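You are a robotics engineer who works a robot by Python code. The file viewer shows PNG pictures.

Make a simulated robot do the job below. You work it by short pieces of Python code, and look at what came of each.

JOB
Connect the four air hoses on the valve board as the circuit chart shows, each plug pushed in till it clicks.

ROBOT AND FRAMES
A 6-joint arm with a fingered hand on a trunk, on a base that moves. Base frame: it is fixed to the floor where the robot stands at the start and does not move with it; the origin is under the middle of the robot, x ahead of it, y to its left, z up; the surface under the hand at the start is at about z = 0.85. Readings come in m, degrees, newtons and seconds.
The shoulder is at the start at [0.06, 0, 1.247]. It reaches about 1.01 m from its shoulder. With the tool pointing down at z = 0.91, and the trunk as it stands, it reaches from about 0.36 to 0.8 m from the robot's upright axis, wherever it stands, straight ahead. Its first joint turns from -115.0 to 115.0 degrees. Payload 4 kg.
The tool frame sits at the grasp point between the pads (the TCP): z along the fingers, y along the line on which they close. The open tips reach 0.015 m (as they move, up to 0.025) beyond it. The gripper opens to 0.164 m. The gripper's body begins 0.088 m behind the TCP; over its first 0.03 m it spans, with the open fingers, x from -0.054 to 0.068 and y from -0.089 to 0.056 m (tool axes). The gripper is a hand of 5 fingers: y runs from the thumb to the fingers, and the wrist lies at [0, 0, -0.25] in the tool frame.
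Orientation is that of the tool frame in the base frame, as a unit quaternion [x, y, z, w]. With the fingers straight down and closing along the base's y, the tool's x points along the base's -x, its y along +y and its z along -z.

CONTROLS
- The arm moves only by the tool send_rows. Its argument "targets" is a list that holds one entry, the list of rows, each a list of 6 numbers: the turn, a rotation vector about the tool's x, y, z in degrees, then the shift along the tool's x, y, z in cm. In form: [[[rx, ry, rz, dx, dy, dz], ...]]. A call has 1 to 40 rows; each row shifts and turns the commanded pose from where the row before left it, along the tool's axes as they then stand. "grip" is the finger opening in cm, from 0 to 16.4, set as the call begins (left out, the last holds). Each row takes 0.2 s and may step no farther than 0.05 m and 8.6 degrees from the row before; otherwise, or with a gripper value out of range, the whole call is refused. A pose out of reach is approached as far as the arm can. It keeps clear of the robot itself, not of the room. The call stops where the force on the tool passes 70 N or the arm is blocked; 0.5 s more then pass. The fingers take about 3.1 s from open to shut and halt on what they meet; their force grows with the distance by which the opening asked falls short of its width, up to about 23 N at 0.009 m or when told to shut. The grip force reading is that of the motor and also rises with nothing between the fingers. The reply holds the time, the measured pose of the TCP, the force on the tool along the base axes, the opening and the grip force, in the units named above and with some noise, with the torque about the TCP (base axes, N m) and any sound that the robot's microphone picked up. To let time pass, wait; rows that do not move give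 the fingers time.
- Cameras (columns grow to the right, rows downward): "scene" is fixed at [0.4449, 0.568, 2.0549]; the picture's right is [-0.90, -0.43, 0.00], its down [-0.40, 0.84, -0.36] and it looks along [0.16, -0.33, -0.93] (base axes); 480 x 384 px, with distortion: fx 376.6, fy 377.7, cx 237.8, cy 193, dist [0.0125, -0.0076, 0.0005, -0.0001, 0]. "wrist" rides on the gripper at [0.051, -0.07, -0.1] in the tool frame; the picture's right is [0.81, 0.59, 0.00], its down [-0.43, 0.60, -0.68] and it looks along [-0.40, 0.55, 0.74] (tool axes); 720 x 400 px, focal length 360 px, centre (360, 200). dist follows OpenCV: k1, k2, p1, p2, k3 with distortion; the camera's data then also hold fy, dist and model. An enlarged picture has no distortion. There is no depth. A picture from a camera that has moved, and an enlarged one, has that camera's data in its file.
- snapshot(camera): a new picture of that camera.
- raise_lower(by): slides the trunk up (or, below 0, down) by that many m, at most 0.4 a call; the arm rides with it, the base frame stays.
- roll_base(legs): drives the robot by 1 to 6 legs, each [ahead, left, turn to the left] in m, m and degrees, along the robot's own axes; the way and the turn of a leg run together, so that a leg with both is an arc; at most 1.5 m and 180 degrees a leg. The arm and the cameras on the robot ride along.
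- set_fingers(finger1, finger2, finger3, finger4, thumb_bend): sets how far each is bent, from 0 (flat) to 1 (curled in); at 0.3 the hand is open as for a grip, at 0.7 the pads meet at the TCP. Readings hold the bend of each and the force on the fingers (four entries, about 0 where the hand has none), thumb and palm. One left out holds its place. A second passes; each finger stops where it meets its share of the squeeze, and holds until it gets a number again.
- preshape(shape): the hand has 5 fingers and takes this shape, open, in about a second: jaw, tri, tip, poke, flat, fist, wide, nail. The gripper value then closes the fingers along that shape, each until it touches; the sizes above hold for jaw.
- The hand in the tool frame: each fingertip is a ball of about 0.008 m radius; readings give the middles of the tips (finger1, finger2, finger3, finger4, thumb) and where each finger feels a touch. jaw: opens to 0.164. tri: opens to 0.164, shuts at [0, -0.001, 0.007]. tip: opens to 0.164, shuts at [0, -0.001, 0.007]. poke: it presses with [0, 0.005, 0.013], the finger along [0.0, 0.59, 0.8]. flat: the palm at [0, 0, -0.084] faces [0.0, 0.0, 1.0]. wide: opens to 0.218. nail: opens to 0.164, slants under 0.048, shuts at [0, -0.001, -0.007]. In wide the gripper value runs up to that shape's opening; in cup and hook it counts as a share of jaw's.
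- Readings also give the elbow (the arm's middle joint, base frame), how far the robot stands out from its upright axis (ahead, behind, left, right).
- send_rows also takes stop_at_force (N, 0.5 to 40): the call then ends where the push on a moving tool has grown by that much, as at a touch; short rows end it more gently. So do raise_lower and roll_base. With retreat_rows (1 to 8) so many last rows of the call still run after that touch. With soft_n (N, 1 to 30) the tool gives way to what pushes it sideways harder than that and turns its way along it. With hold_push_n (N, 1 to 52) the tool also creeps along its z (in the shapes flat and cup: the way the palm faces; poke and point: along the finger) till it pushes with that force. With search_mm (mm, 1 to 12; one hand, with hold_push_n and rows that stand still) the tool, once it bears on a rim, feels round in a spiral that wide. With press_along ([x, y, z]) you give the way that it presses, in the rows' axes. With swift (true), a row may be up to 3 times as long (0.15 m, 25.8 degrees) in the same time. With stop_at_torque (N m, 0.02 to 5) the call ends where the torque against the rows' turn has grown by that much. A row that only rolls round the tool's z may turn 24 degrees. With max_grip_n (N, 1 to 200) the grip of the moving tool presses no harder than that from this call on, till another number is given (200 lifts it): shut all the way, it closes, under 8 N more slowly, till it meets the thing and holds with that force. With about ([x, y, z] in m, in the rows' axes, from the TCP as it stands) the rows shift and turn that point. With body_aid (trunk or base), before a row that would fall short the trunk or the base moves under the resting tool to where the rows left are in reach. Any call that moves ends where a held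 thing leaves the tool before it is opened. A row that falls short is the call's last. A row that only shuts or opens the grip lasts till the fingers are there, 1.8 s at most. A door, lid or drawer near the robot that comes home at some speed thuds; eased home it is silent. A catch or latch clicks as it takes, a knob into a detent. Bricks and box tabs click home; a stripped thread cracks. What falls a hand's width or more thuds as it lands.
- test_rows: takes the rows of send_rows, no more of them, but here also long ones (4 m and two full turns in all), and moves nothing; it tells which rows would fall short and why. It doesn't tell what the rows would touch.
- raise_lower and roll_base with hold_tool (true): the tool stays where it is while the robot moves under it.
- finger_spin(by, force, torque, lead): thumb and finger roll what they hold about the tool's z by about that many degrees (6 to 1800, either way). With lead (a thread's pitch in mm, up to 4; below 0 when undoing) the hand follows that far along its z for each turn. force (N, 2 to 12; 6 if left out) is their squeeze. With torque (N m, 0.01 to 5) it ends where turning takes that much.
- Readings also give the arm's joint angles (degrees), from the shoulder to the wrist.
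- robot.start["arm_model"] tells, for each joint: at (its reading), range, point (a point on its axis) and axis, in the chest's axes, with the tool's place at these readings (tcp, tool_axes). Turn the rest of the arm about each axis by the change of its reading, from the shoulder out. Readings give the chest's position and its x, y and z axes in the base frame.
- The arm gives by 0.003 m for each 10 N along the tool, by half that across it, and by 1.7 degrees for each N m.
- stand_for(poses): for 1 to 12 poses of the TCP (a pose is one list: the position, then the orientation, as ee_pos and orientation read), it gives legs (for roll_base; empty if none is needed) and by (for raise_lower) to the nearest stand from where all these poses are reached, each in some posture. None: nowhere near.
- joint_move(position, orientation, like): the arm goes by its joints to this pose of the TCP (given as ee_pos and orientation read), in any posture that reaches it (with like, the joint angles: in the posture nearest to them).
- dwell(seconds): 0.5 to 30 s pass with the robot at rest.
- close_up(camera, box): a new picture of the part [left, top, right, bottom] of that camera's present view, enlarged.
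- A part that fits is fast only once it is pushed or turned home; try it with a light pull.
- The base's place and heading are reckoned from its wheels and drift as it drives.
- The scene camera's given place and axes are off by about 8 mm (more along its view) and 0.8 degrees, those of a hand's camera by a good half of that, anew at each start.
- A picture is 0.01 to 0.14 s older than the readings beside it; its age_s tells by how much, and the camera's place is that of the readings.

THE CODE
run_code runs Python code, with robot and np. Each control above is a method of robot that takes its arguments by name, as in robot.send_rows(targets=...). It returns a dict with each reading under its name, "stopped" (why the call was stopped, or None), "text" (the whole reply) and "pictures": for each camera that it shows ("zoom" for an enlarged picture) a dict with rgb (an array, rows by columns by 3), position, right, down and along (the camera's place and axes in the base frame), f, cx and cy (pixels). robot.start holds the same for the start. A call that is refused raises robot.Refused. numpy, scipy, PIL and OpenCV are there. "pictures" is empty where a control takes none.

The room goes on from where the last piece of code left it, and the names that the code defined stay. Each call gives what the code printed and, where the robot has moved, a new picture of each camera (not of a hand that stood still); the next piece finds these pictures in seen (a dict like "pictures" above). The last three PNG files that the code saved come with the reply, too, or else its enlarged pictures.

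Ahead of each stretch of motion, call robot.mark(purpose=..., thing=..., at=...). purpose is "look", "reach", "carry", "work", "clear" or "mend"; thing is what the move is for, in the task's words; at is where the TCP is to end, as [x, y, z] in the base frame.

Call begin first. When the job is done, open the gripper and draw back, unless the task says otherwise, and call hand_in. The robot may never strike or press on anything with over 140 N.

Request:
begin()

```text
The code runs in /workdir/runs/start0.
t: 0.0
ee_pos: [0.5057, -0.1168, 1.1928]
orientation: [0.001, 1.0, 0.0, -0.001]
ft_force: [-0.1, -0.5, 0.7]
ft_torque: [-0.02, 0.01, 0.0]
finger_gap: 0.1641
grasp_force: 0.1
shape: jaw
bend: [0.3, 0.3, 0.3, 0.3, 0.3]
finger forces: [0.1, 0.0, 0.0, 0.0, 0.1, 0.0]
fingertips: [[0.0855, -0.0278, 0.0069], [0.0527, 0.0734, 0.0076], [-0.0527, 0.0725, 0.007], [-0.0852, -0.0285, 0.0064], [-0.0001, -0.0895, 0.0069]]
joint angles: [14.8, 7.0, 0.0, 109.9, 0.0, 63.0, -104.8]
elbow: [0.1389, -0.024, 1.5906]
trunk travel left (down, up): [-0.775, 0.215]
robot x, y, heading: [0.0004, -0.0024, -0.1]
stands out: [0.602, 0.308, 0.308, 0.308]
chest position: [0.0007, 0.0003, 1.2466]
chest axes: [[1.0, 0.0, -0.001], [0.0, 1.0, -0.0005], [0.001, 0.0005, 1.0]]
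at 0 s; pictures: scene, wrist
```

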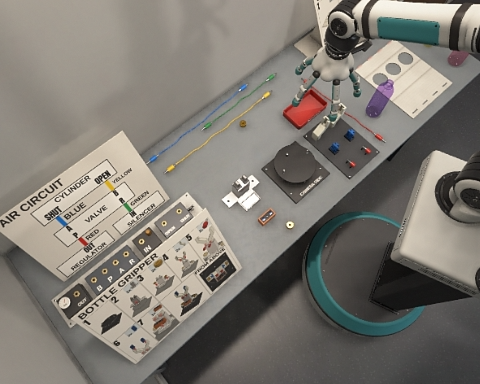

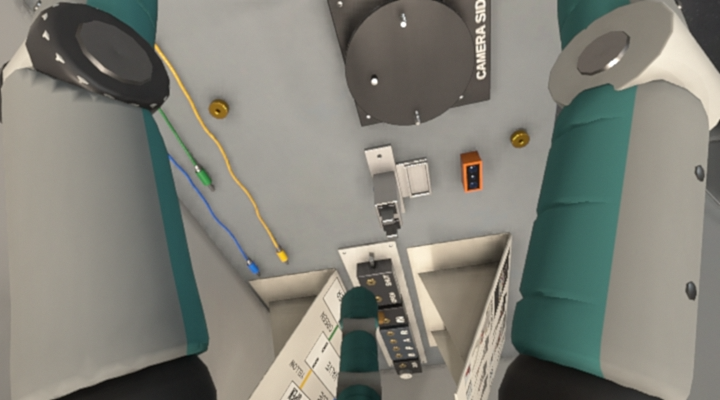

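```python
print(robot.start.keys())
print(robot.start['arm_model'])
for k,v in robot.start['pictures'].items():
    print(k,{a:b for a,b in v.items() if a!='rgb'})
from PIL import Image
def cu(cam,box,name=None):
    r=robot.close_up(camera=cam,box=box)
    p=r['pictures']['zoom']
    if name: Image.fromarray(p['rgb']).save(name)
    return p
z1=cu('scene',[0,120,180,290],'a.png')
z2=cu('scene',[40,180,220,340],'b.png')
z3=cu('scene',[130,60,300,190],'c.png')
print({a:b for a,b in z1.items() if a!='rgb'}, z1['rgb'].shape)
```

```text
dict_keys(['stopped', 'text', 't', 'ee_pos', 'orientation', 'ft_force', 'ft_torque', 'finger_gap', 'grasp_force', 'shape', 'bend', 'finger forces', 'fingertips', 'joint angles', 'elbow', 'trunk travel left (down, up)', 'robot x, y, heading', 'stands out', 'chest position', 'chest axes', 'pictures', 'arm_model'])
{'at': [14.84, 7.04, 0.0, 109.95, -0.01, 63.01, -104.84], 'range': [[-112.0, 112.0], [-18.0, 155.0], [0.0, 0.0], [2.0, 147.0], [-164.0, 164.0], [-81.0, 81.0], [-172.0, 172.0]], 'point': [[0.0588, -0.0006, -0.0996], [0.0587, -0.0006, 0.0004], [0.0712, -0.004, 0.1054], [0.1376, -0.0218, 0.3458], [0.2661, -0.0558, 0.3219], [0.503, -0.1185, 0.1974], [0.5031, -0.1184, 0.1274]], 'axis': [[0.001, 0.0005, -1.0], [0.2561, 0.9666, 0.0007], [0.0, 0.0, 0.0], [0.2561, 0.9666, 0.0007], [0.8618, -0.228, -0.4531], [0.2561, 0.9667, 0.0006], [0.001, 0.0004, -1.0]], 'slides': [False, False, False, False, False, False, False], 'tcp': [0.5033, -0.1184, -0.0527], 'tool_axes': [[-1.0, 0.0, -0.001], [0.0, 1.0, 0.0004], [0.001, 0.0004, -1.0]]}
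scene {'position': array([0.4449, 0.568 , 2.0549]), 'right': array([-0.9019, -0.4319,  0.    ]), 'down': array([-0.4023,  0.8402, -0.3637]), 'along': array([ 0.1571, -0.328 , -0.9315]), 'f': 376.6, 'cx': 237.8, 'cy': 193.0, 'fy': 377.7, 'dist': array([ 0.0125, -0.0076,  0.0005, -0.0001,  0.    ]), 'model': 'radial', 'age_s': 0.109}
wrist {'position': array([ 0.4557, -0.1865,  1.2944]), 'right': array([-0.8084,  0.5887,  0.0019]), 'down': array([0.4339, 0.5938, 0.6776]), 'along': array([ 0.3977,  0.5486, -0.7354]), 'f': 360.3, 'cx': 360.0, 'cy': 200.0, 'age_s': 0.136}
{'position': array([0.4449, 0.568 , 2.0549]), 'right': array([-0.9019, -0.4319,  0.    ]), 'down': array([-0.4023,  0.8402, -0.3637]), 'along': array([ 0.1571, -0.328 , -0.9315]), 'f': 854.2, 'cx': 550.5, 'cy': 164.9, 'age_s': 0.109} (384, 480, 3)
at 0 s; pictures: a.png, b.png, c.png
```

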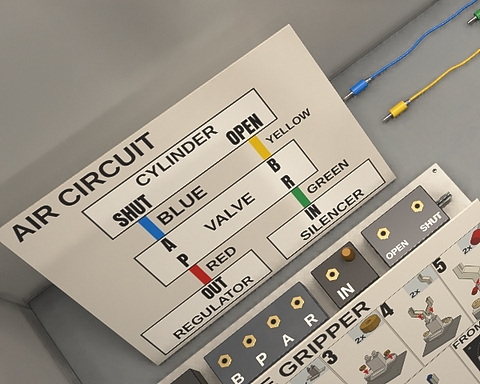

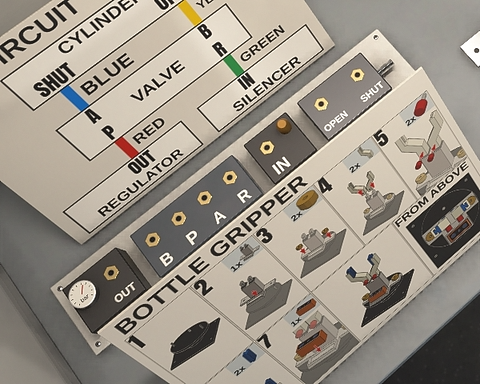

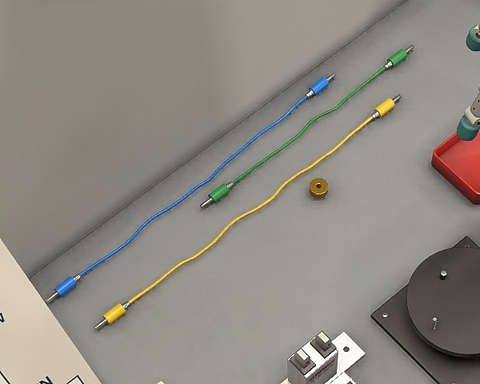

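```python
z4=cu('scene',[280,60,400,180],'a.png')
z5=cu('scene',[50,250,130,330],'b.png')
z6=cu('scene',[125,190,205,260],'c.png')
```

```text
at 0 s; pictures: a.png, b.png, c.png
```

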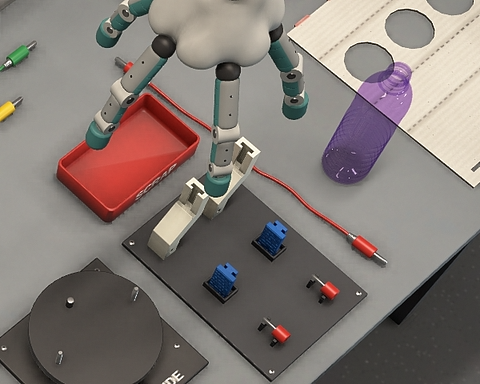

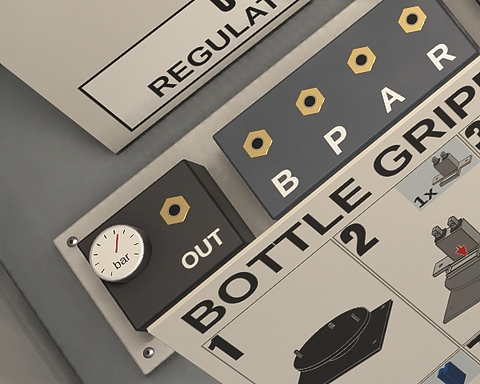

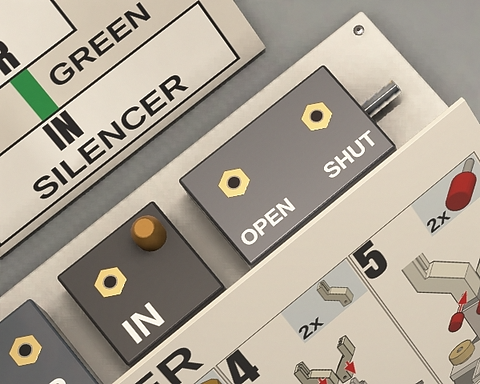

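```python
w1=cu('wrist',[310,230,450,400],'a.png')
w2=cu('wrist',[170,150,310,290],'b.png')
w3=cu('wrist',[220,200,540,400],'c.png')
print(w1['rgb'].shape)
```

```text
(400, 720, 3)
at 0 s; pictures: a.png, b.png, c.png
```

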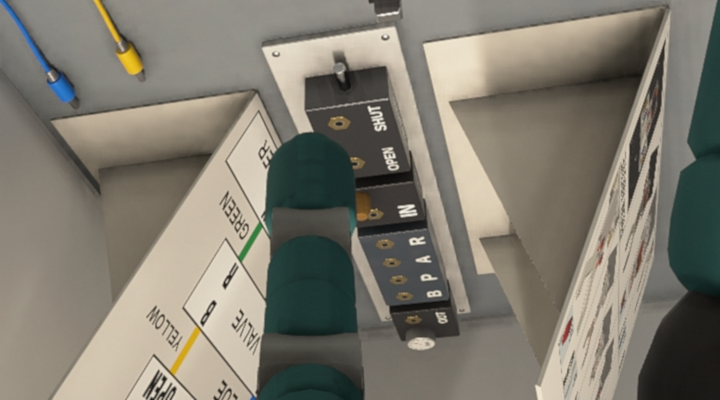

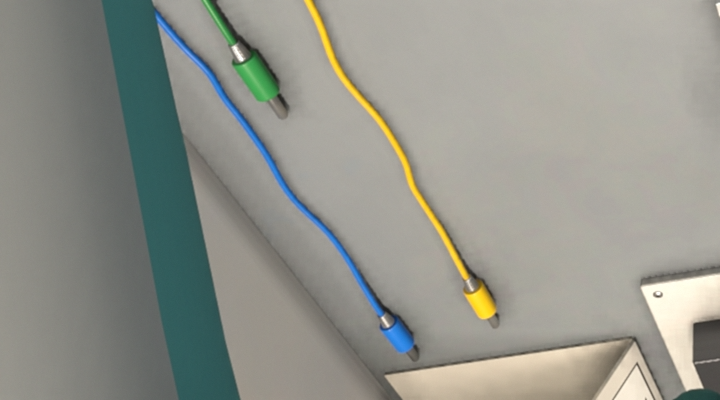

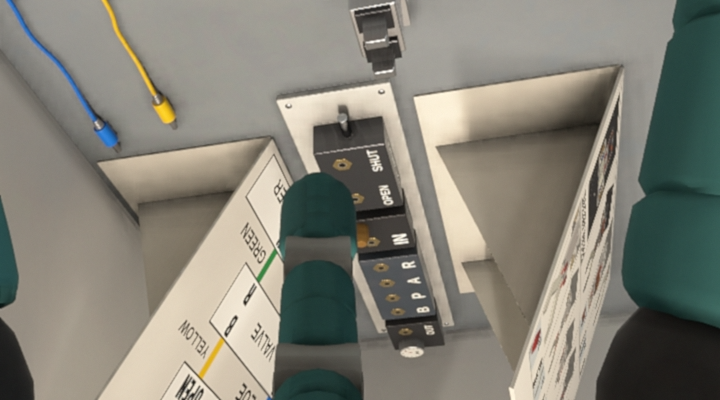

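```python
import cv2
from scipy.spatial.transform import Rotation as Rot
np.set_printoptions(precision=4,suppress=True,linewidth=150)
def ray(p,u,v):
    fy=p.get('fy',p['f'])
    x=(u-p['cx'])/p['f']; y=(v-p['cy'])/fy
    if 'dist' in p:
        K=np.array([[p['f'],0,p['cx']],[0,fy,p['cy']],[0,0,1]])
        x,y=cv2.undistortPoints(np.array([[[u,v]]],float),K,np.array(p['dist'])).ravel()
    d=np.array(p['right'])*x+np.array(p['down'])*y+np.array(p['along'])
    return np.array(p['position'],float),d/np.linalg.norm(d)
def onz(p,u,v,z):
    o,d=ray(p,u,v); return o+d*(z-o[2])/d[2]
def proj(p,X):
    q=np.array(X)-p['position']; x=q@p['right']; y=q@p['down']; z=q@p['along']
    return np.array([p['cx']+p['f']*x/z,p['cy']+p.get('fy',p['f'])*y/z])
def tri(*rs):
    A=np.zeros((3,3));b=np.zeros(3)
    for o,d in rs:
        M=np.eye(3)-np.outer(d,d);A+=M;b+=M@o
    X=np.linalg.solve(A,b)
    return X,[round(float(np.linalg.norm(np.cross(X-o,d))),4) for o,d in rs]
S0=robot.start['pictures']['scene'];W0=robot.start['pictures']['wrist']
print('SHUT',tri(ray(z6,317,116),ray(w1,339,123)))
print('IN',tri(ray(z6,110,282),ray(w1,376,213)))
print('R',tri(ray(z5,413,19),ray(w1,384,244)))
print('A',tri(ray(z5,361,60),ray(w1,391,262)))
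print('P',tri(ray(z5,310,101),ray(w1,398,280)))
print('B',tri(ray(z5,257,143),ray(w1,404,296)))
print('OUT',tri(ray(z5,174,210),ray(w1,414,319)))
print('screw',tri(ray(z6,359,30),ray(w1,276,54)))
print('yellow',tri(ray(z3,114,314),ray(w2,480,300)))
print('blue',tri(ray(z3,65,288),ray(w2,398,335)))
print('green',tri(ray(z3,219,193),ray(w2,256,76)))
print('nut',tri(ray(z3,319,187),ray(W0,218,107)))
for n,(p,pts) in dict(blue=(z3,[(47,301),(65,288),(82,276),(307,96),(320,86),(335,75)]),green=(z3,[(201,207),(219,193),(234,182),(385,67),(398,57),(413,46)]),yellow=(z3,[(95,328),(114,314),(130,302),(372,118),(385,107),(400,96)]),red=(z4,[(115,60),(130,70),(350,237),(364,247),(386,263)])).items():
    print(n,[onz(p,u,v,0.857)[:2] for u,v in pts])
```

```text
SHUT (array([0.7839, 0.299 , 0.8932]), [0.0018, 0.0018])
IN (array([0.8408, 0.4386, 0.8929]), [0.0034, 0.0034])
R (array([0.8649, 0.4924, 0.8932]), [0.0017, 0.0017])
A (array([0.8808, 0.5296, 0.8925]), [0.0021, 0.0021])
P (array([0.8954, 0.5658, 0.8936]), [0.0022, 0.0022])
B (array([0.9111, 0.6025, 0.8931]), [0.0024, 0.0024])
OUT (array([0.9341, 0.6595, 0.8929]), [0.0031, 0.0031])
screw (array([0.7974, 0.2309, 0.8594]), [0.0018, 0.0018])
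yellow (array([0.8978, 0.1662, 0.8585]), [0.0013, 0.0013])
blue (array([0.9713, 0.1609, 0.8577]), [0.0009, 0.0009])
green (array([ 0.8604, -0.0443,  0.8574]), [0.0011, 0.0011])
nut (array([ 0.747 , -0.1086,  0.8573]), [0.0012, 0.0012])
blue [array([0.9836, 0.1854]), array([0.9725, 0.1601]), array([0.9617, 0.1363]), array([ 0.8236, -0.2311]), array([ 0.8147, -0.2535]), array([ 0.804 , -0.2786])]
green [array([ 0.8729, -0.0167]), array([ 0.8615, -0.0453]), array([ 0.8514, -0.0685]), array([ 0.7479, -0.3201]), array([ 0.7386, -0.3431]), array([ 0.7274, -0.3689])]
yellow [array([0.9114, 0.1916]), array([0.8996, 0.1649]), array([0.8897, 0.1419]), array([ 0.7299, -0.2368]), array([ 0.7213, -0.2604]), array([ 0.7103, -0.2854])]
red [array([ 0.6306, -0.3859]), array([ 0.6089, -0.3801]), array([ 0.2989, -0.2744]), array([ 0.2806, -0.2689]), array([ 0.252 , -0.2599])]
at 0 s; pictures: none, as the robot has not moved
```

```python
def mosaic(cam='scene',box=(0,0,480,384),tw=120,th=96):
    tiles=[]
    for y in range(box[1],box[3],th):
        for x in range(box[0],box[2],tw):
            tiles.append(cu(cam,[x,y,min(x+tw,480),min(y+th,384)]))
    return tiles
T0=mosaic()
ang=np.arctan2(0.9341-0.7839,0.6595-0.299); print(np.degrees(ang))
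eU=np.array([np.cos(ang),-np.sin(ang),0]); eV=np.array([np.sin(ang),np.cos(ang),0]); eZ=np.array([0,0,1.])
def B2W(u,v,z): return eU*u+eV*v+eZ*z
def W2B(X): return np.array([X@eU,X@eV,X[2]])
def ortho(tiles,z,ur,vr,res):
    us=np.arange(ur[1],ur[0],-res); vs=np.arange(vr[1],vr[0],-res)
    V,U=np.meshgrid(vs,us)
    X=U[...,None]*eU+V[...,None]*eV+z*eZ
    out=np.zeros(U.shape+(3,),np.uint8)
    for p in tiles:
        q=X-p['position'];zz=q@p['along']
        mx=(p['cx']+p['f']*(q@p['right'])/zz).astype(np.float32);my=(p['cy']+p.get('fy',p['f'])*(q@p['down'])/zz).astype(np.float32)
        h,w=p['rgb'].shape[:2]
        m=(mx>=-1)&(mx<=w)&(my>=-1)&(my<=h)&(zz>0)
        im=cv2.remap(p['rgb'],mx,my,cv2.INTER_LINEAR,borderMode=cv2.BORDER_REPLICATE)
        out[m]=im[m]
    return out
def grid(im,ur,vr,res,step=0.1):
    im=im.copy()
    for u in np.arange(np.ceil(ur[0]/step)*step,ur[1],step):
        y=int((ur[1]-u)/res); cv2.line(im,(0,y),(12,y),(255,255,0),1); cv2.putText(im,'%.2f'%u,(14,y+4),0,0.4,(255,255,0),1)
    for v in np.arange(np.ceil(vr[0]/step)*step,vr[1],step):
        x=int((vr[1]-v)/res); cv2.line(im,(x,0),(x,12),(255,255,0),1); cv2.putText(im,'%.2f'%v,(x-14,24),0,0.4,(255,255,0),1)
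    return im
ur=(-0.1,1.1);vr=(-0.6,1.3)
Image.fromarray(grid(ortho(T0,0.855,ur,vr,0.00125),ur,vr,0.00125)).save('a.png')
```

```text
22.618736411906774
at 0 s; pictures: a.png
```

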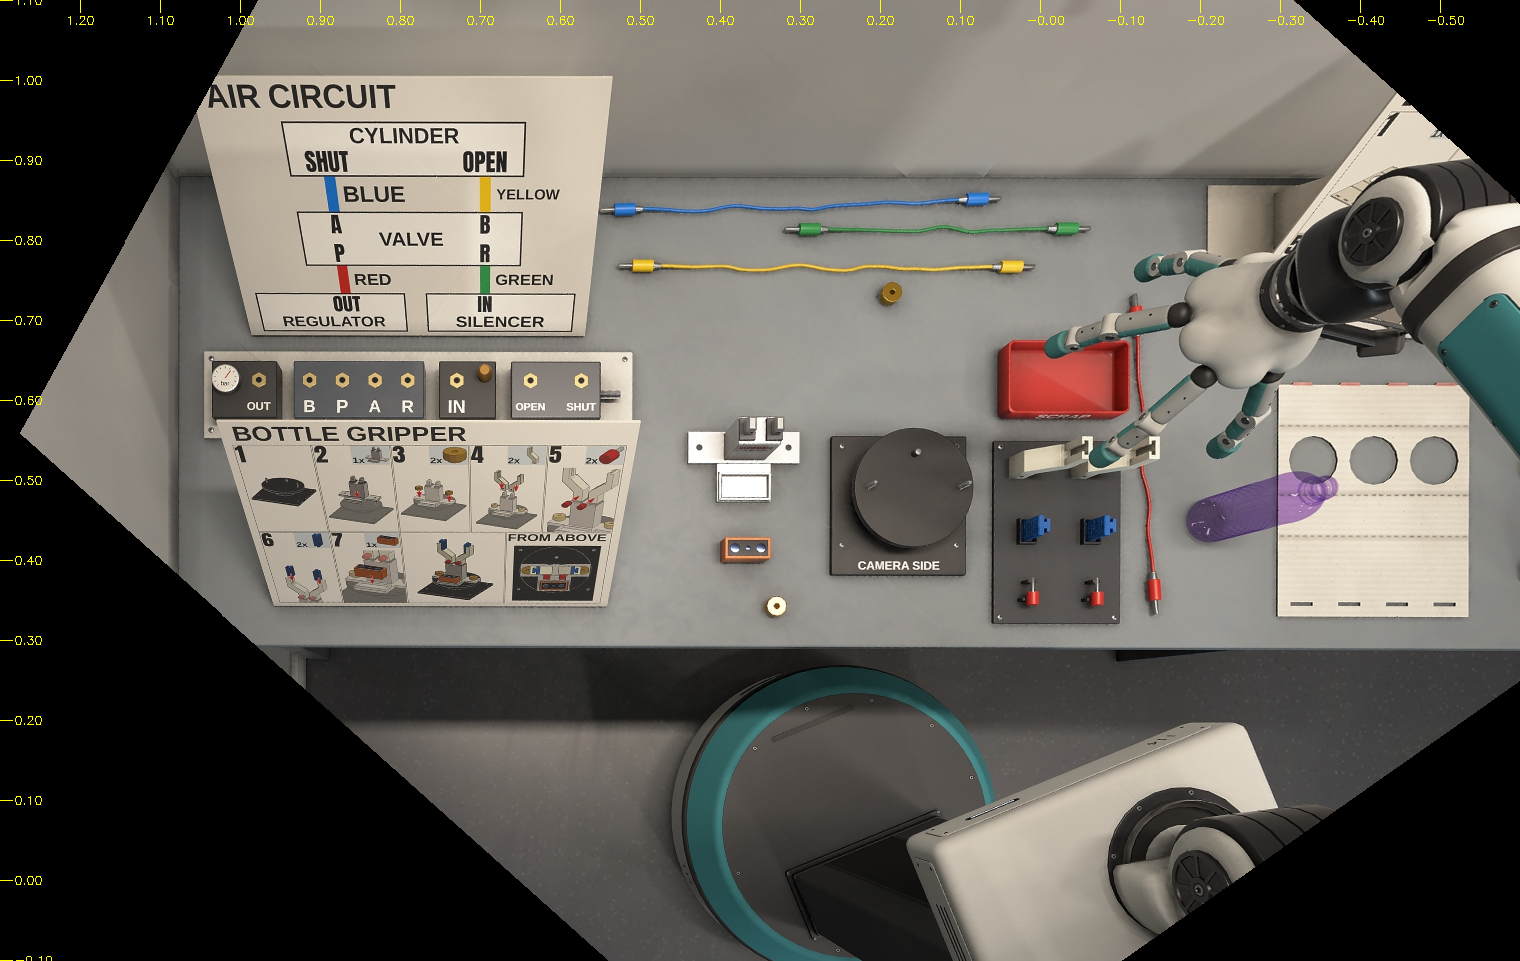

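```python
h1=cu('scene',[285,10,385,140]); 
h1=cu('scene',[290,40,390,120],'a.png')
h2=cu('scene',[140,140,200,188],'b.png')
h3=cu('scene',[220,65,285,117],'c.png')
print('bottle sign top right',W2B(tri(ray(z2,423,68),ray(w3,510,388))[0]),tri(ray(z2,423,68),ray(w3,510,388))[1])
print('bottle sign bottom right',W2B(tri(ray(S0,242,266),ray(w3,622,66))[0]))
for n,(u,v) in dict(b1=(415,95),b2=(622,66),b3=(462,292),b4=(437,146),b5=(466,262),c1=(98,160),c2=(272,137),pl1=(277,97),pl2=(388,83),pl3=(452,330)).items(): print(n,W2B(onz(w3,u,v,0.853)))
print('air sign top right ray'); 
for z in (1.05,1.1,1.15,1.2): print(z,W2B(onz(z1,289,25,z)),W2B(onz(z2,423,68,z)))
print(W2B(onz(z1,399,180,0.853)))
```

```text
bottle sign top right [0.489  0.5417 1.1142] [0.0003, 0.0003]
bottle sign bottom right [0.3432 0.5379 0.8584]
b1 [0.527  0.5391 0.853 ]
b2 [0.3377 0.5428 0.853 ]
b3 [0.5252 0.9567 0.853 ]
b4 [0.5168 0.6248 0.853 ]
b5 [0.5119 0.876  0.853 ]
c1 [0.8647 0.5658 0.853 ]
c2 [0.6769 0.5704 0.853 ]
pl1 [0.655  0.5112 0.853 ]
pl2 [0.5489 0.516  0.853 ]
pl3 [0.5514 1.0727 0.853 ]
air sign top right ray
1.05 [0.871 0.562 1.05 ] [0.5096 0.5312 1.05  ]
1.1 [0.8372 0.5686 1.1   ] [0.4938 0.5394 1.1   ]
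1.15 [0.8034 0.5752 1.15  ] [0.478  0.5476 1.15  ]
1.2 [0.7696 0.5819 1.2   ] [0.4622 0.5557 1.2   ]
[0.6754 0.5684 0.853 ]
at 0 s; pictures: a.png, b.png, c.png
```

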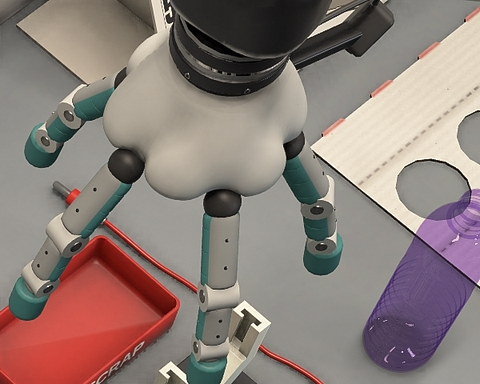

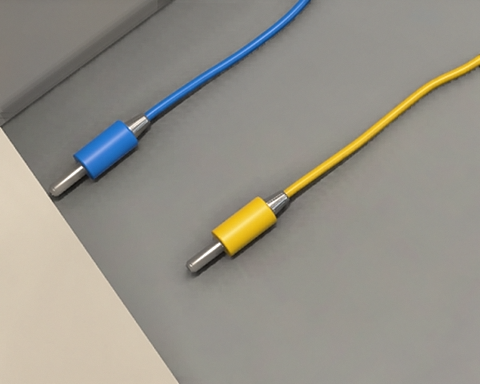

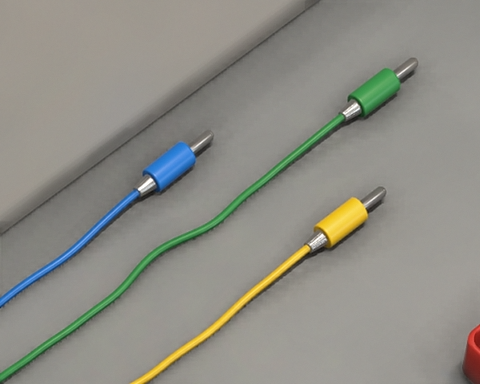

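```python
st=robot.start
P0=np.array(st['ee_pos']);R0=Rot.from_quat(st['orientation']).as_matrix()
tips=np.array(st['fingertips'])
for i,t in enumerate(tips): print(i,proj(h1,P0+R0@t))
def onplane(p,u,v,X0,n):
    o,d=ray(p,u,v); return o+d*((X0-o)@n)/(d@n)
big=cv2.resize(h1['rgb'],None,fx=2.5,fy=2.5,interpolation=cv2.INTER_CUBIC)
for t in tips:
    q=proj(h1,P0+R0@t)*2.5; cv2.circle(big,(int(q[0]),int(q[1])),5,(255,0,0),1)
q=proj(h1,P0+R0@np.array([0.051,-0.07,-0.1]))*2.5; cv2.circle(big,(int(q[0]),int(q[1])),5,(255,0,0),1)
Image.fromarray(big).save('a.png')
pts=[(189,269),(220,247),(270,208),(287,194)]
X=[onz(h2,u,v,0.858) for u,v in pts]
print([np.linalg.norm(X[i+1]-X[i]) for i in range(3)])
print(np.linalg.norm(X[0]-h2['position'])/h2['f'], h2['f'])
Image.fromarray(cv2.resize(h2['rgb'][170:290,170:320],None,fx=6,fy=6,interpolation=cv2.INTER_CUBIC)).save('b.png')
```

```text
0 [324.6612 257.8441]
1 [208.6635 373.9113]
2 [ 34.6354 303.0997]
3 [ 49.21   151.5977]
4 [221.4387 127.1159]
[np.float64(0.016540339884547776), np.float64(0.02791682438577565), np.float64(0.009788086112214848)]
0.00044383313559642973 3014.6
at 0 s; pictures: a.png, b.png
```

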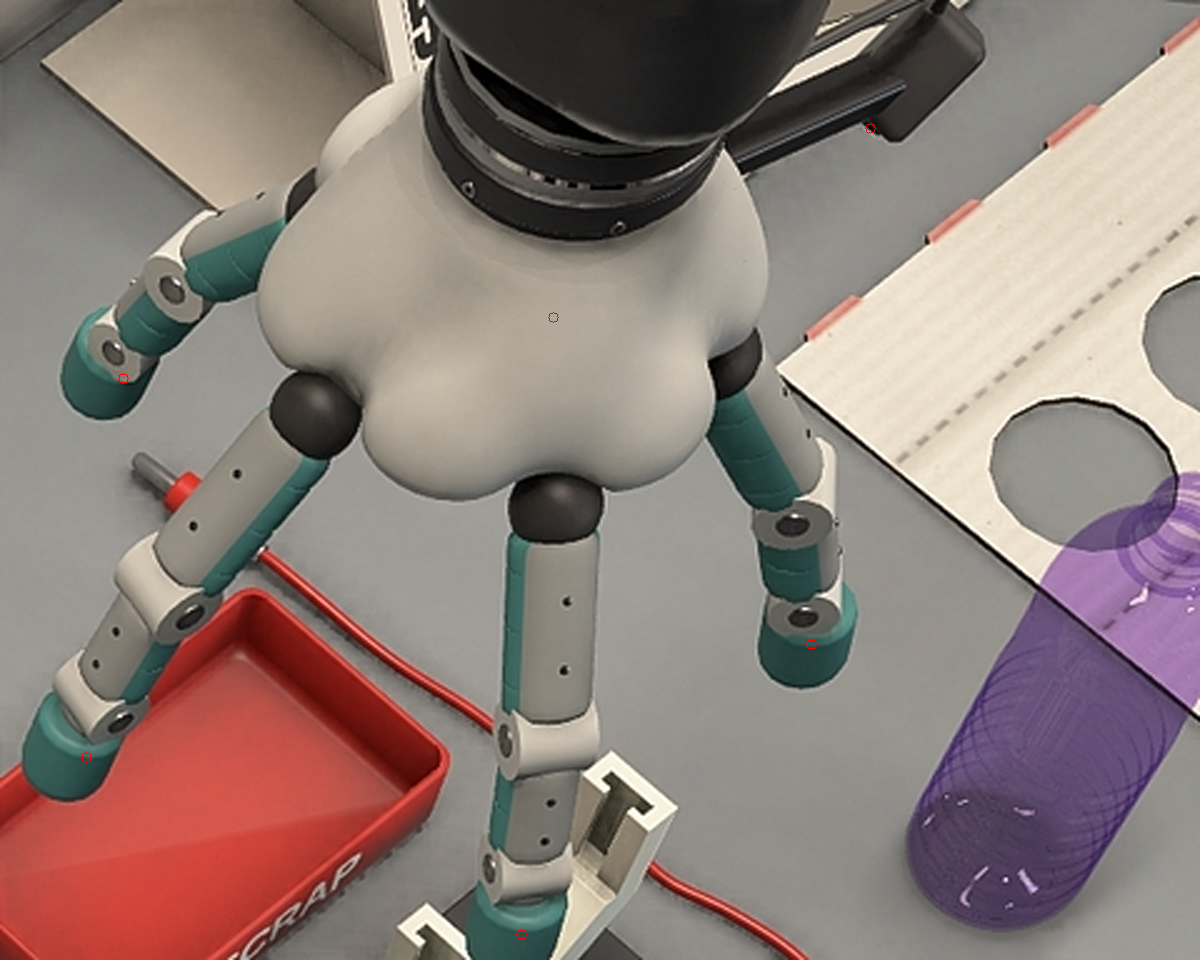

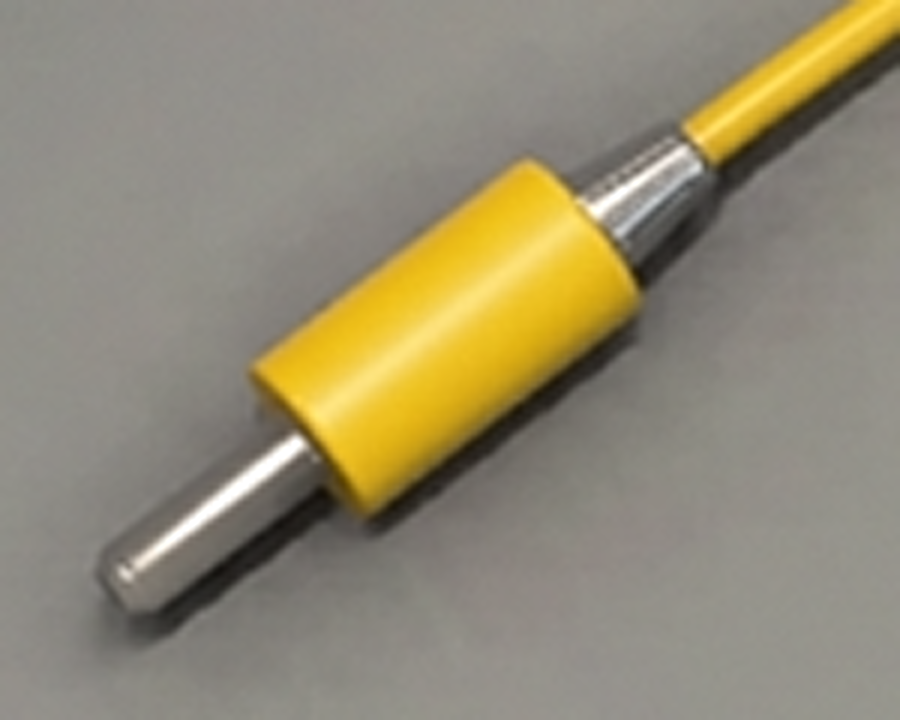

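```python
from scipy.optimize import least_squares
obs={0:[(727,360),(795,495),(806,595),(803,645)],1:[(556,510),(552,740),(528,868),(510,935)],2:[(316,413),(170,590),(100,700),(66,760)],3:[(310,198),(183,270),(120,340),(102,378)]}
fa=np.radians([108,36,-36,-108,180])
def fpt(i,r,z,t=0): return np.array([r*np.sin(fa[i])+t*np.cos(fa[i]),r*np.cos(fa[i])-t*np.sin(fa[i]),z])
def res(x):
    out=[]
    for i in obs:
        for j in range(4):
            r,z=(x[2*j],x[2*j+1]) if j<3 else (0.09,0.007)
            out+=list(proj(h1,P0+R0@fpt(i,r,z))*2.5+x[6:8]-obs[i][j])
    return out
s=least_squares(res,[0.045,-0.085,0.07,-0.04,0.08,-0.01,0,0],x_scale=[.001]*6+[1,1]);print(s.x,np.round(s.fun))
```

```text
[  0.048   -0.0867   0.0749  -0.0445   0.0864  -0.0119 -15.441    0.1731] [ -1.  -8.   1.  -1.  -1.  -3.  -7.   0.   4.   2.  -6.  -0.  -4.   3.  -1.  -3. -10.   3.  -6.   2.  -4.   3.   4.  -1.  11.   4.   8.  -2.   9.
  -3.   3.   4.]
at 0 s; pictures: none, as the robot has not moved
```

```python
r1=cu('scene',[290,140,480,340],'a.png')
r2=cu('scene',[310,0,480,136],'b.png')
r3=cu('scene',[0,220,200,384],'c.png')
```

```text
at 0 s; pictures: a.png, b.png, c.png
```

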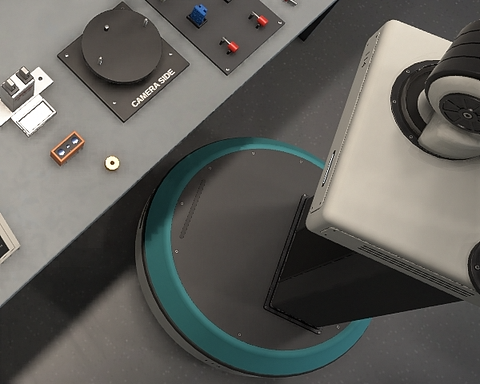

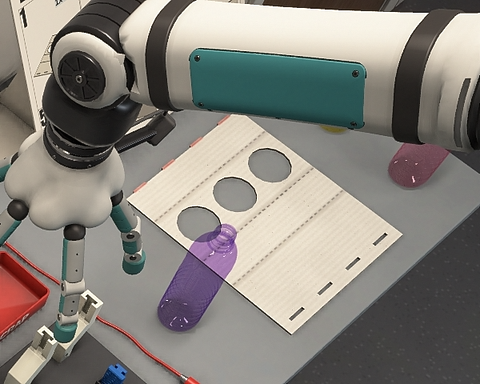

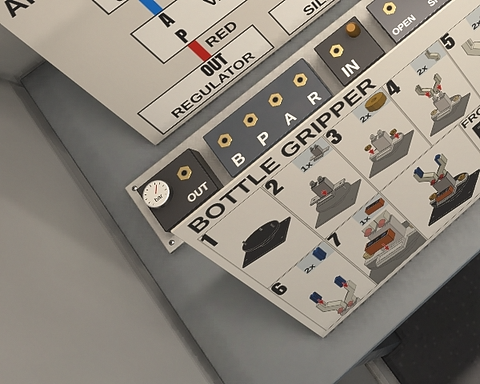

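```python
for z in (1.10,1.147): print('chest',z,[onz(r1,u,v,z) for u,v in [(388,19),(321,217),(470,290)]])
for z in (0.25,0.3,0.35): print('col',z,[onz(r1,u,v,z) for u,v in [(305,195),(266,308),(318,331),(172,240)]])
def height(p,foot,top,z0=0.851):
    F=onz(p,*foot,z0); X,e=tri((F,eZ),ray(p,*top)); return W2B(F),round(X[2],3),e
print('bottle',height(z4,(347,162),(401,70)))
print('tray corners',[W2B(onz(z4,u,v,0.875)) for u,v in [(147,91),(202,136),(107,211),(56,166)]], height(z4,(107,222),(108,209)))
print('jaw',height(z4,(215,211),(248,146)),height(z4,(163,252),(197,186)))
zr=cu('scene',[296,66,336,98],'a.png')
zr2=cu('scene',[310,85,390,149],'b.png')
print('wall-floor',[W2B(onz(r3,u,v,0.0)) for u,v in [(375,362),(395,383),(362,365)]])
print('table left end',[W2B(onz(r3,u,v,0.85)) for u,v in [(25,85),(120,232),(217,380)]])
print('table rear',[W2B(onz(z3,u,v,0.85)) for u,v in [(35,275),(200,155),(405,3)]])
```

```text
chest 1.1 [array([ 0.1613, -0.1267,  1.1   ]), array([0.1642, 0.2024, 1.1   ]), array([-0.0356,  0.2116,  1.1   ])]
chest 1.147 [array([ 0.1753, -0.0925,  1.147 ]), array([0.178 , 0.2204, 1.147 ]), array([-0.012 ,  0.2291,  1.147 ])]
col 0.25 [array([-0.0325, -0.1602,  0.25  ]), array([-0.0311,  0.148 ,  0.25  ]), array([-0.1592,  0.1452,  0.25  ]), array([0.2311, 0.0927, 0.25  ])]
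col 0.3 [array([-0.0193, -0.14  ,  0.3   ]), array([-0.0179,  0.1597,  0.3   ]), array([-0.1425,  0.1569,  0.3   ]), array([0.237 , 0.1059, 0.3   ])]
col 0.35 [array([-0.0061, -0.1198,  0.35  ]), array([-0.0048,  0.1713,  0.35  ]), array([-0.1258,  0.1686,  0.35  ]), array([0.2429, 0.119 , 0.35  ])]
bottle (array([ 0.4505, -0.2165,  0.851 ]), np.float64(1.019), [0.0002, 0.0002])
tray corners [array([ 0.6662, -0.098 ,  0.875 ]), array([ 0.5802, -0.1003,  0.875 ]), array([0.5827, 0.0524, 0.875 ]), array([0.6634, 0.0537, 0.875 ])] (array([0.5804, 0.0496, 0.851 ]), np.float64(0.878), [0.0015, 0.0015])
jaw (array([ 0.5081, -0.0531,  0.851 ]), np.float64(0.982), [0.0021, 0.0021]) (array([0.5106, 0.0301, 0.851 ]), np.float64(0.992), [0.0039, 0.0039])
wall-floor [array([0.3403, 1.0918, 0.    ]), array([0.2812, 1.0848, 0.    ]), array([0.354 , 1.1155, 0.    ])]
table left end [array([0.8718, 1.0762, 0.85  ]), array([0.6194, 1.0808, 0.85  ]), array([0.3918, 1.0837, 0.85  ])]
table rear [array([0.8799, 0.538 , 0.85  ]), array([0.8776, 0.2684, 0.85  ]), array([ 0.8781, -0.1085,  0.85  ])]
at 0 s; pictures: a.png, b.png
```

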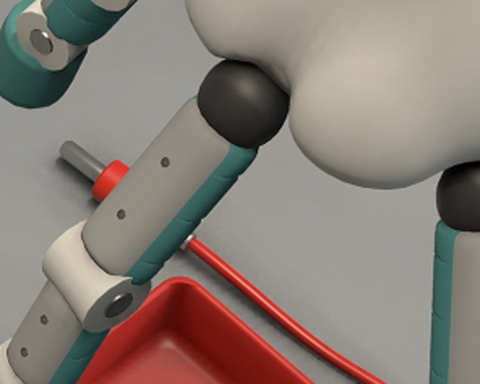

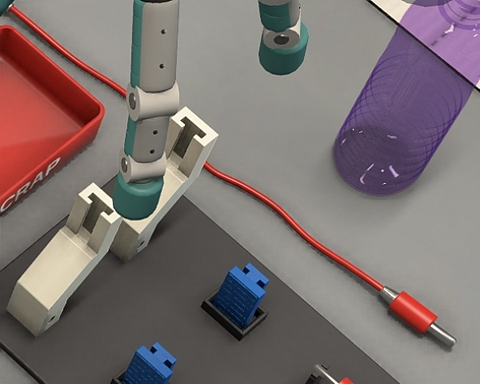

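```python
AM=robot.start['arm_model']
JI=[0,1,3,4,5,6]
def fk_chest(q):  # q: 7 angles deg
    R=np.eye(3);t=np.zeros(3);pts=[]
    for i in range(7):
        p=np.array(AM['point'][i]);pts.append(R@p+t)
        if i==2: continue
        a=np.array(AM['axis'][i]);a=a/np.linalg.norm(a)
        Ri=Rot.from_rotvec(a*np.radians(q[i]-AM['at'][i])).as_matrix()
        t=t+R@(p-Ri@p);R=R@Ri
    return R@np.array(AM['tcp'])+t, R@np.array(AM['tool_axes']).T, pts
LO=np.array([AM['range'][i][0] for i in JI]);HI=np.array([AM['range'][i][1] for i in JI])
def q7(x): return np.array([x[0],x[1],0,x[2],x[3],x[4],x[5]])
def Rz(d): return Rot.from_euler('z',d,degrees=True).as_matrix()
def ik(P,R,chest,q0):
    cp,cR=chest
    Pc=cR.T@(P-cp);Rc=cR.T@R
    def f(x):
        p,r,_=fk_chest(q7(x)); return np.r_[(p-Pc)*10,Rot.from_matrix(r@Rc.T).as_rotvec()]
    x0=np.clip(np.array(q0)[JI],LO+1e-3,HI-1e-3)
    s=least_squares(f,x0,bounds=(LO,HI),x_scale=30,xtol=1e-5,ftol=1e-8)
    q=q7(s.x);pts=[cR@p+cp for p in fk_chest(q)[2]]
    return q,np.linalg.norm(s.fun),pts
L=robot.start
def upd(r):
    global L; L=r; return r
def pose(r=None):
    r=r or L; return np.array(r['ee_pos']),Rot.from_quat(r['orientation']).as_matrix()
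def chest(r=None):
    r=r or L; return np.array(r['chest position']),np.array(r['chest axes']).T
lT=np.array([-0.309,0.951,0]);mT=np.array([0.951,0.309,0]);zT=np.array([0,0,1.])
def frame(a,b):
    a=a/np.linalg.norm(a);b=b-a*(a@b);b/=np.linalg.norm(b);return np.c_[a,b,np.cross(a,b)]
def R_pick(tipdir,th):
    t=np.radians(th);a=np.cos(t)*mT+np.sin(t)*zT;d=-np.sin(t)*mT+np.cos(t)*zT
    return frame(tipdir,-eZ)@frame(a,d).T
def R_ins(aT,lean_az):  # plug axis aT (tool) straight down, hand leaning to bench azimuth (0=+u, 90=+v)
    h=np.cos(np.radians(lean_az))*eU+np.sin(np.radians(lean_az))*eV
    return frame(-eZ,h)@frame(aT,-zT).T
def bdir(az): return np.cos(np.radians(az))*eU+np.sin(np.radians(az))*eV
def show(r):
    print('t',r['t'],'stopped',r['stopped'],'B',W2B(np.array(r['ee_pos'])),'F',r['ft_force'],'T',r['ft_torque'],'q',r['joint angles'])
    print('  bend',r['bend'],'ff',r['finger forces'],'gap',r['finger_gap'],'gf',r['grasp_force'], {k:r[k] for k in r if 'sound' in k or 'touch' in k or 'heard' in k})
Xr=[onz(zr,u,v,0.858) for u,v in [(63,147),(101,175),(190,242)]]
print([W2B(x) for x in Xr])
Rp=R_pick(bdir(3),47);Pp=B2W(0.705,-0.12,0.865)
q,e,pts=ik(Pp,Rp,chest(),L['joint angles']);print(q,e,[W2B(p) for p in pts])
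robot.mark(purpose='reach',thing='red hose plug',at=[float(x) for x in Pp])
r=upd(robot.set_fingers(finger1=1.0,finger2=1.0,finger3=0.62,finger4=1.0,thumb_bend=0.62))
print(r['text'])
```

```text
[array([ 0.7312, -0.1153,  0.858 ]), array([ 0.7154, -0.1166,  0.858 ]), array([ 0.6782, -0.1192,  0.858 ])]
[  32.7143   55.8792    0.      102.1212 -164.       20.1612 -132.2595] 0.2763080064620793 [array([0.055 , 0.0225, 1.1469]), array([0.055 , 0.0226, 1.2469]), array([0.1412, 0.0072, 1.3062]), array([ 0.364 , -0.0325,  1.4125]), array([ 0.4473, -0.0473,  1.3072]), array([ 0.5486, -0.0653,  1.0523]), array([ 0.5928, -0.08  ,  1.    ])]
t: 2.0
ee_pos: [0.5035, -0.1179, 1.193]
orientation: [0.001, 1.0, -0.001, -0.001]
ft_force: [-0.2, 0.2, 0.6]
mean force: [0.01, -0.09, -0.03]
ft_torque: [0.01, 0.03, 0.0]
finger_gap: 0.0095
grasp_force: 0.0
shape: fingers
bend: [0.71, 0.71, 0.62, 0.71, 0.62]
finger forces: [0.0, 0.0, 0.1, 0.0, 0.1, 0.1]
fingertips: [[0.0102, -0.0036, -0.0005], [0.0059, 0.0103, 0.0009], [-0.015, 0.0203, 0.0068], [-0.0104, -0.0037, 0.0007], [-0.0002, -0.0238, 0.0067]]
joint angles: [14.9, 6.9, 0.0, 110.1, 0.0, 63.1, -104.9]
elbow: [0.139, -0.0215, 1.5917]
trunk travel left (down, up): [-0.775, 0.215]
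robot x, y, heading: [0.0004, -0.0024, -0.1]
stands out: [0.567, 0.308, 0.308, 0.308]
chest position: [0.0006, 0.0003, 1.2466]
chest axes: [[1.0, 0.0, -0.001], [0.0, 1.0, -0.0005], [0.001, 0.0005, 1.0]]
at 2 s; pictures: scene, wrist
```

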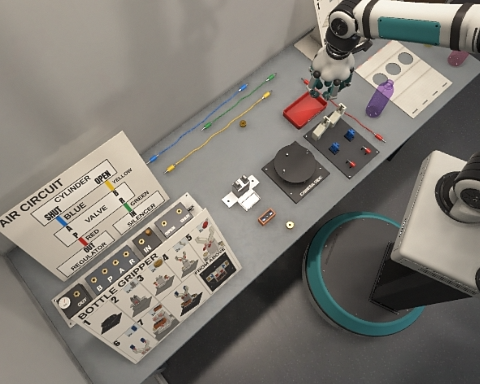

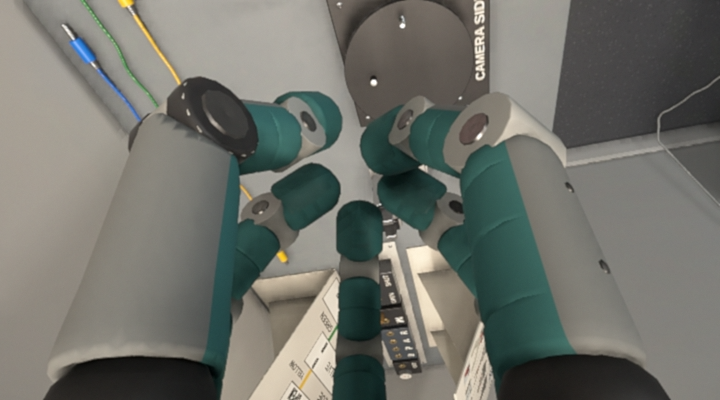

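```python
r=robot.snapshot(camera='wrist');print(r['text'])
h4=cu('scene',[300,40,370,104],'a.png')
print([m for m in dir(robot) if not m.startswith('_')])
```

```text
taken
['Refused', 'start']
at 2 s; pictures: a.png
```

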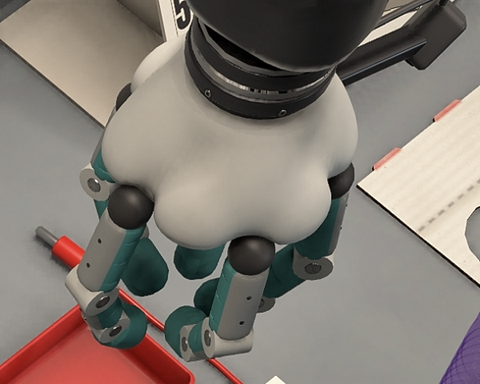

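```python
def camT(p,r=None):
    P,R=pose(r); q=dict(p)
    q['position']=R.T@(p['position']-P)
    for k in ('right','down','along'): q[k]=R.T@p[k]
    return q
wt=camT(seen['wrist']);print({k:v for k,v in wt.items() if k!='rgb'})
def fingerpt(p,i,u,v,off):
    n=fpt(i,0,0,1.0); s=np.sign(n@p['position'])
    X=onplane(p,u,v,n*s*off,n); return np.array([X@fpt(i,1,0),X[2]])
for nm,i,u,v in [('thumb PIP',4,223,118),('thumb DIP',4,308,122),('f1 PIP',0,476,128),('f1 DIP',0,405,120),('f3 DIP',2,260,208),('f2 DIP',1,458,207)]:
    print(nm,fingerpt(wt,i,u,v,0.010),fingerpt(wt,i,u,v,0.0085))
w0=camT(W0,robot.start)
print('open thumb PIP',fingerpt(w0,4,103,52,0.01),'f1',fingerpt(w0,0,605,52,0.01))
im=cv2.resize(seen['wrist']['rgb'],None,fx=2,fy=2,interpolation=cv2.INTER_CUBIC)
for t in np.array(L['fingertips']):
    q=proj(wt,t)*2; d=(t-wt['position'])@wt['along']; cv2.circle(im,(int(q[0]),int(q[1])),int(2*360*0.008/d),(255,0,0),1)
Image.fromarray(im).save('a.png')
```

```text
{'position': array([ 0.0497, -0.0699, -0.1006]), 'right': array([ 0.8102,  0.5862, -0.0005]), 'down': array([-0.4318,  0.5961, -0.6771]), 'along': array([-0.3965,  0.5487,  0.7359]), 'f': 360.3, 'cx': 360.0, 'cy': 200.0, 'age_s': 0.112}
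thumb PIP [ 0.0575 -0.0423] [ 0.057  -0.0401]
thumb DIP [ 0.0383 -0.0172] [ 0.0371 -0.0141]
f1 PIP [ 0.0517 -0.038 ] [ 0.0511 -0.0357]
f1 DIP [ 0.0341 -0.0103] [ 0.0328 -0.007 ]
f3 DIP [-0.0629 -0.0768] [-0.0666 -0.0807]
f2 DIP [ 0.0316 -0.0106] [ 0.0329 -0.0087]
open thumb PIP [ 0.0755 -0.0506] f1 [ 0.0743 -0.0478]
at 2 s; pictures: a.png
```

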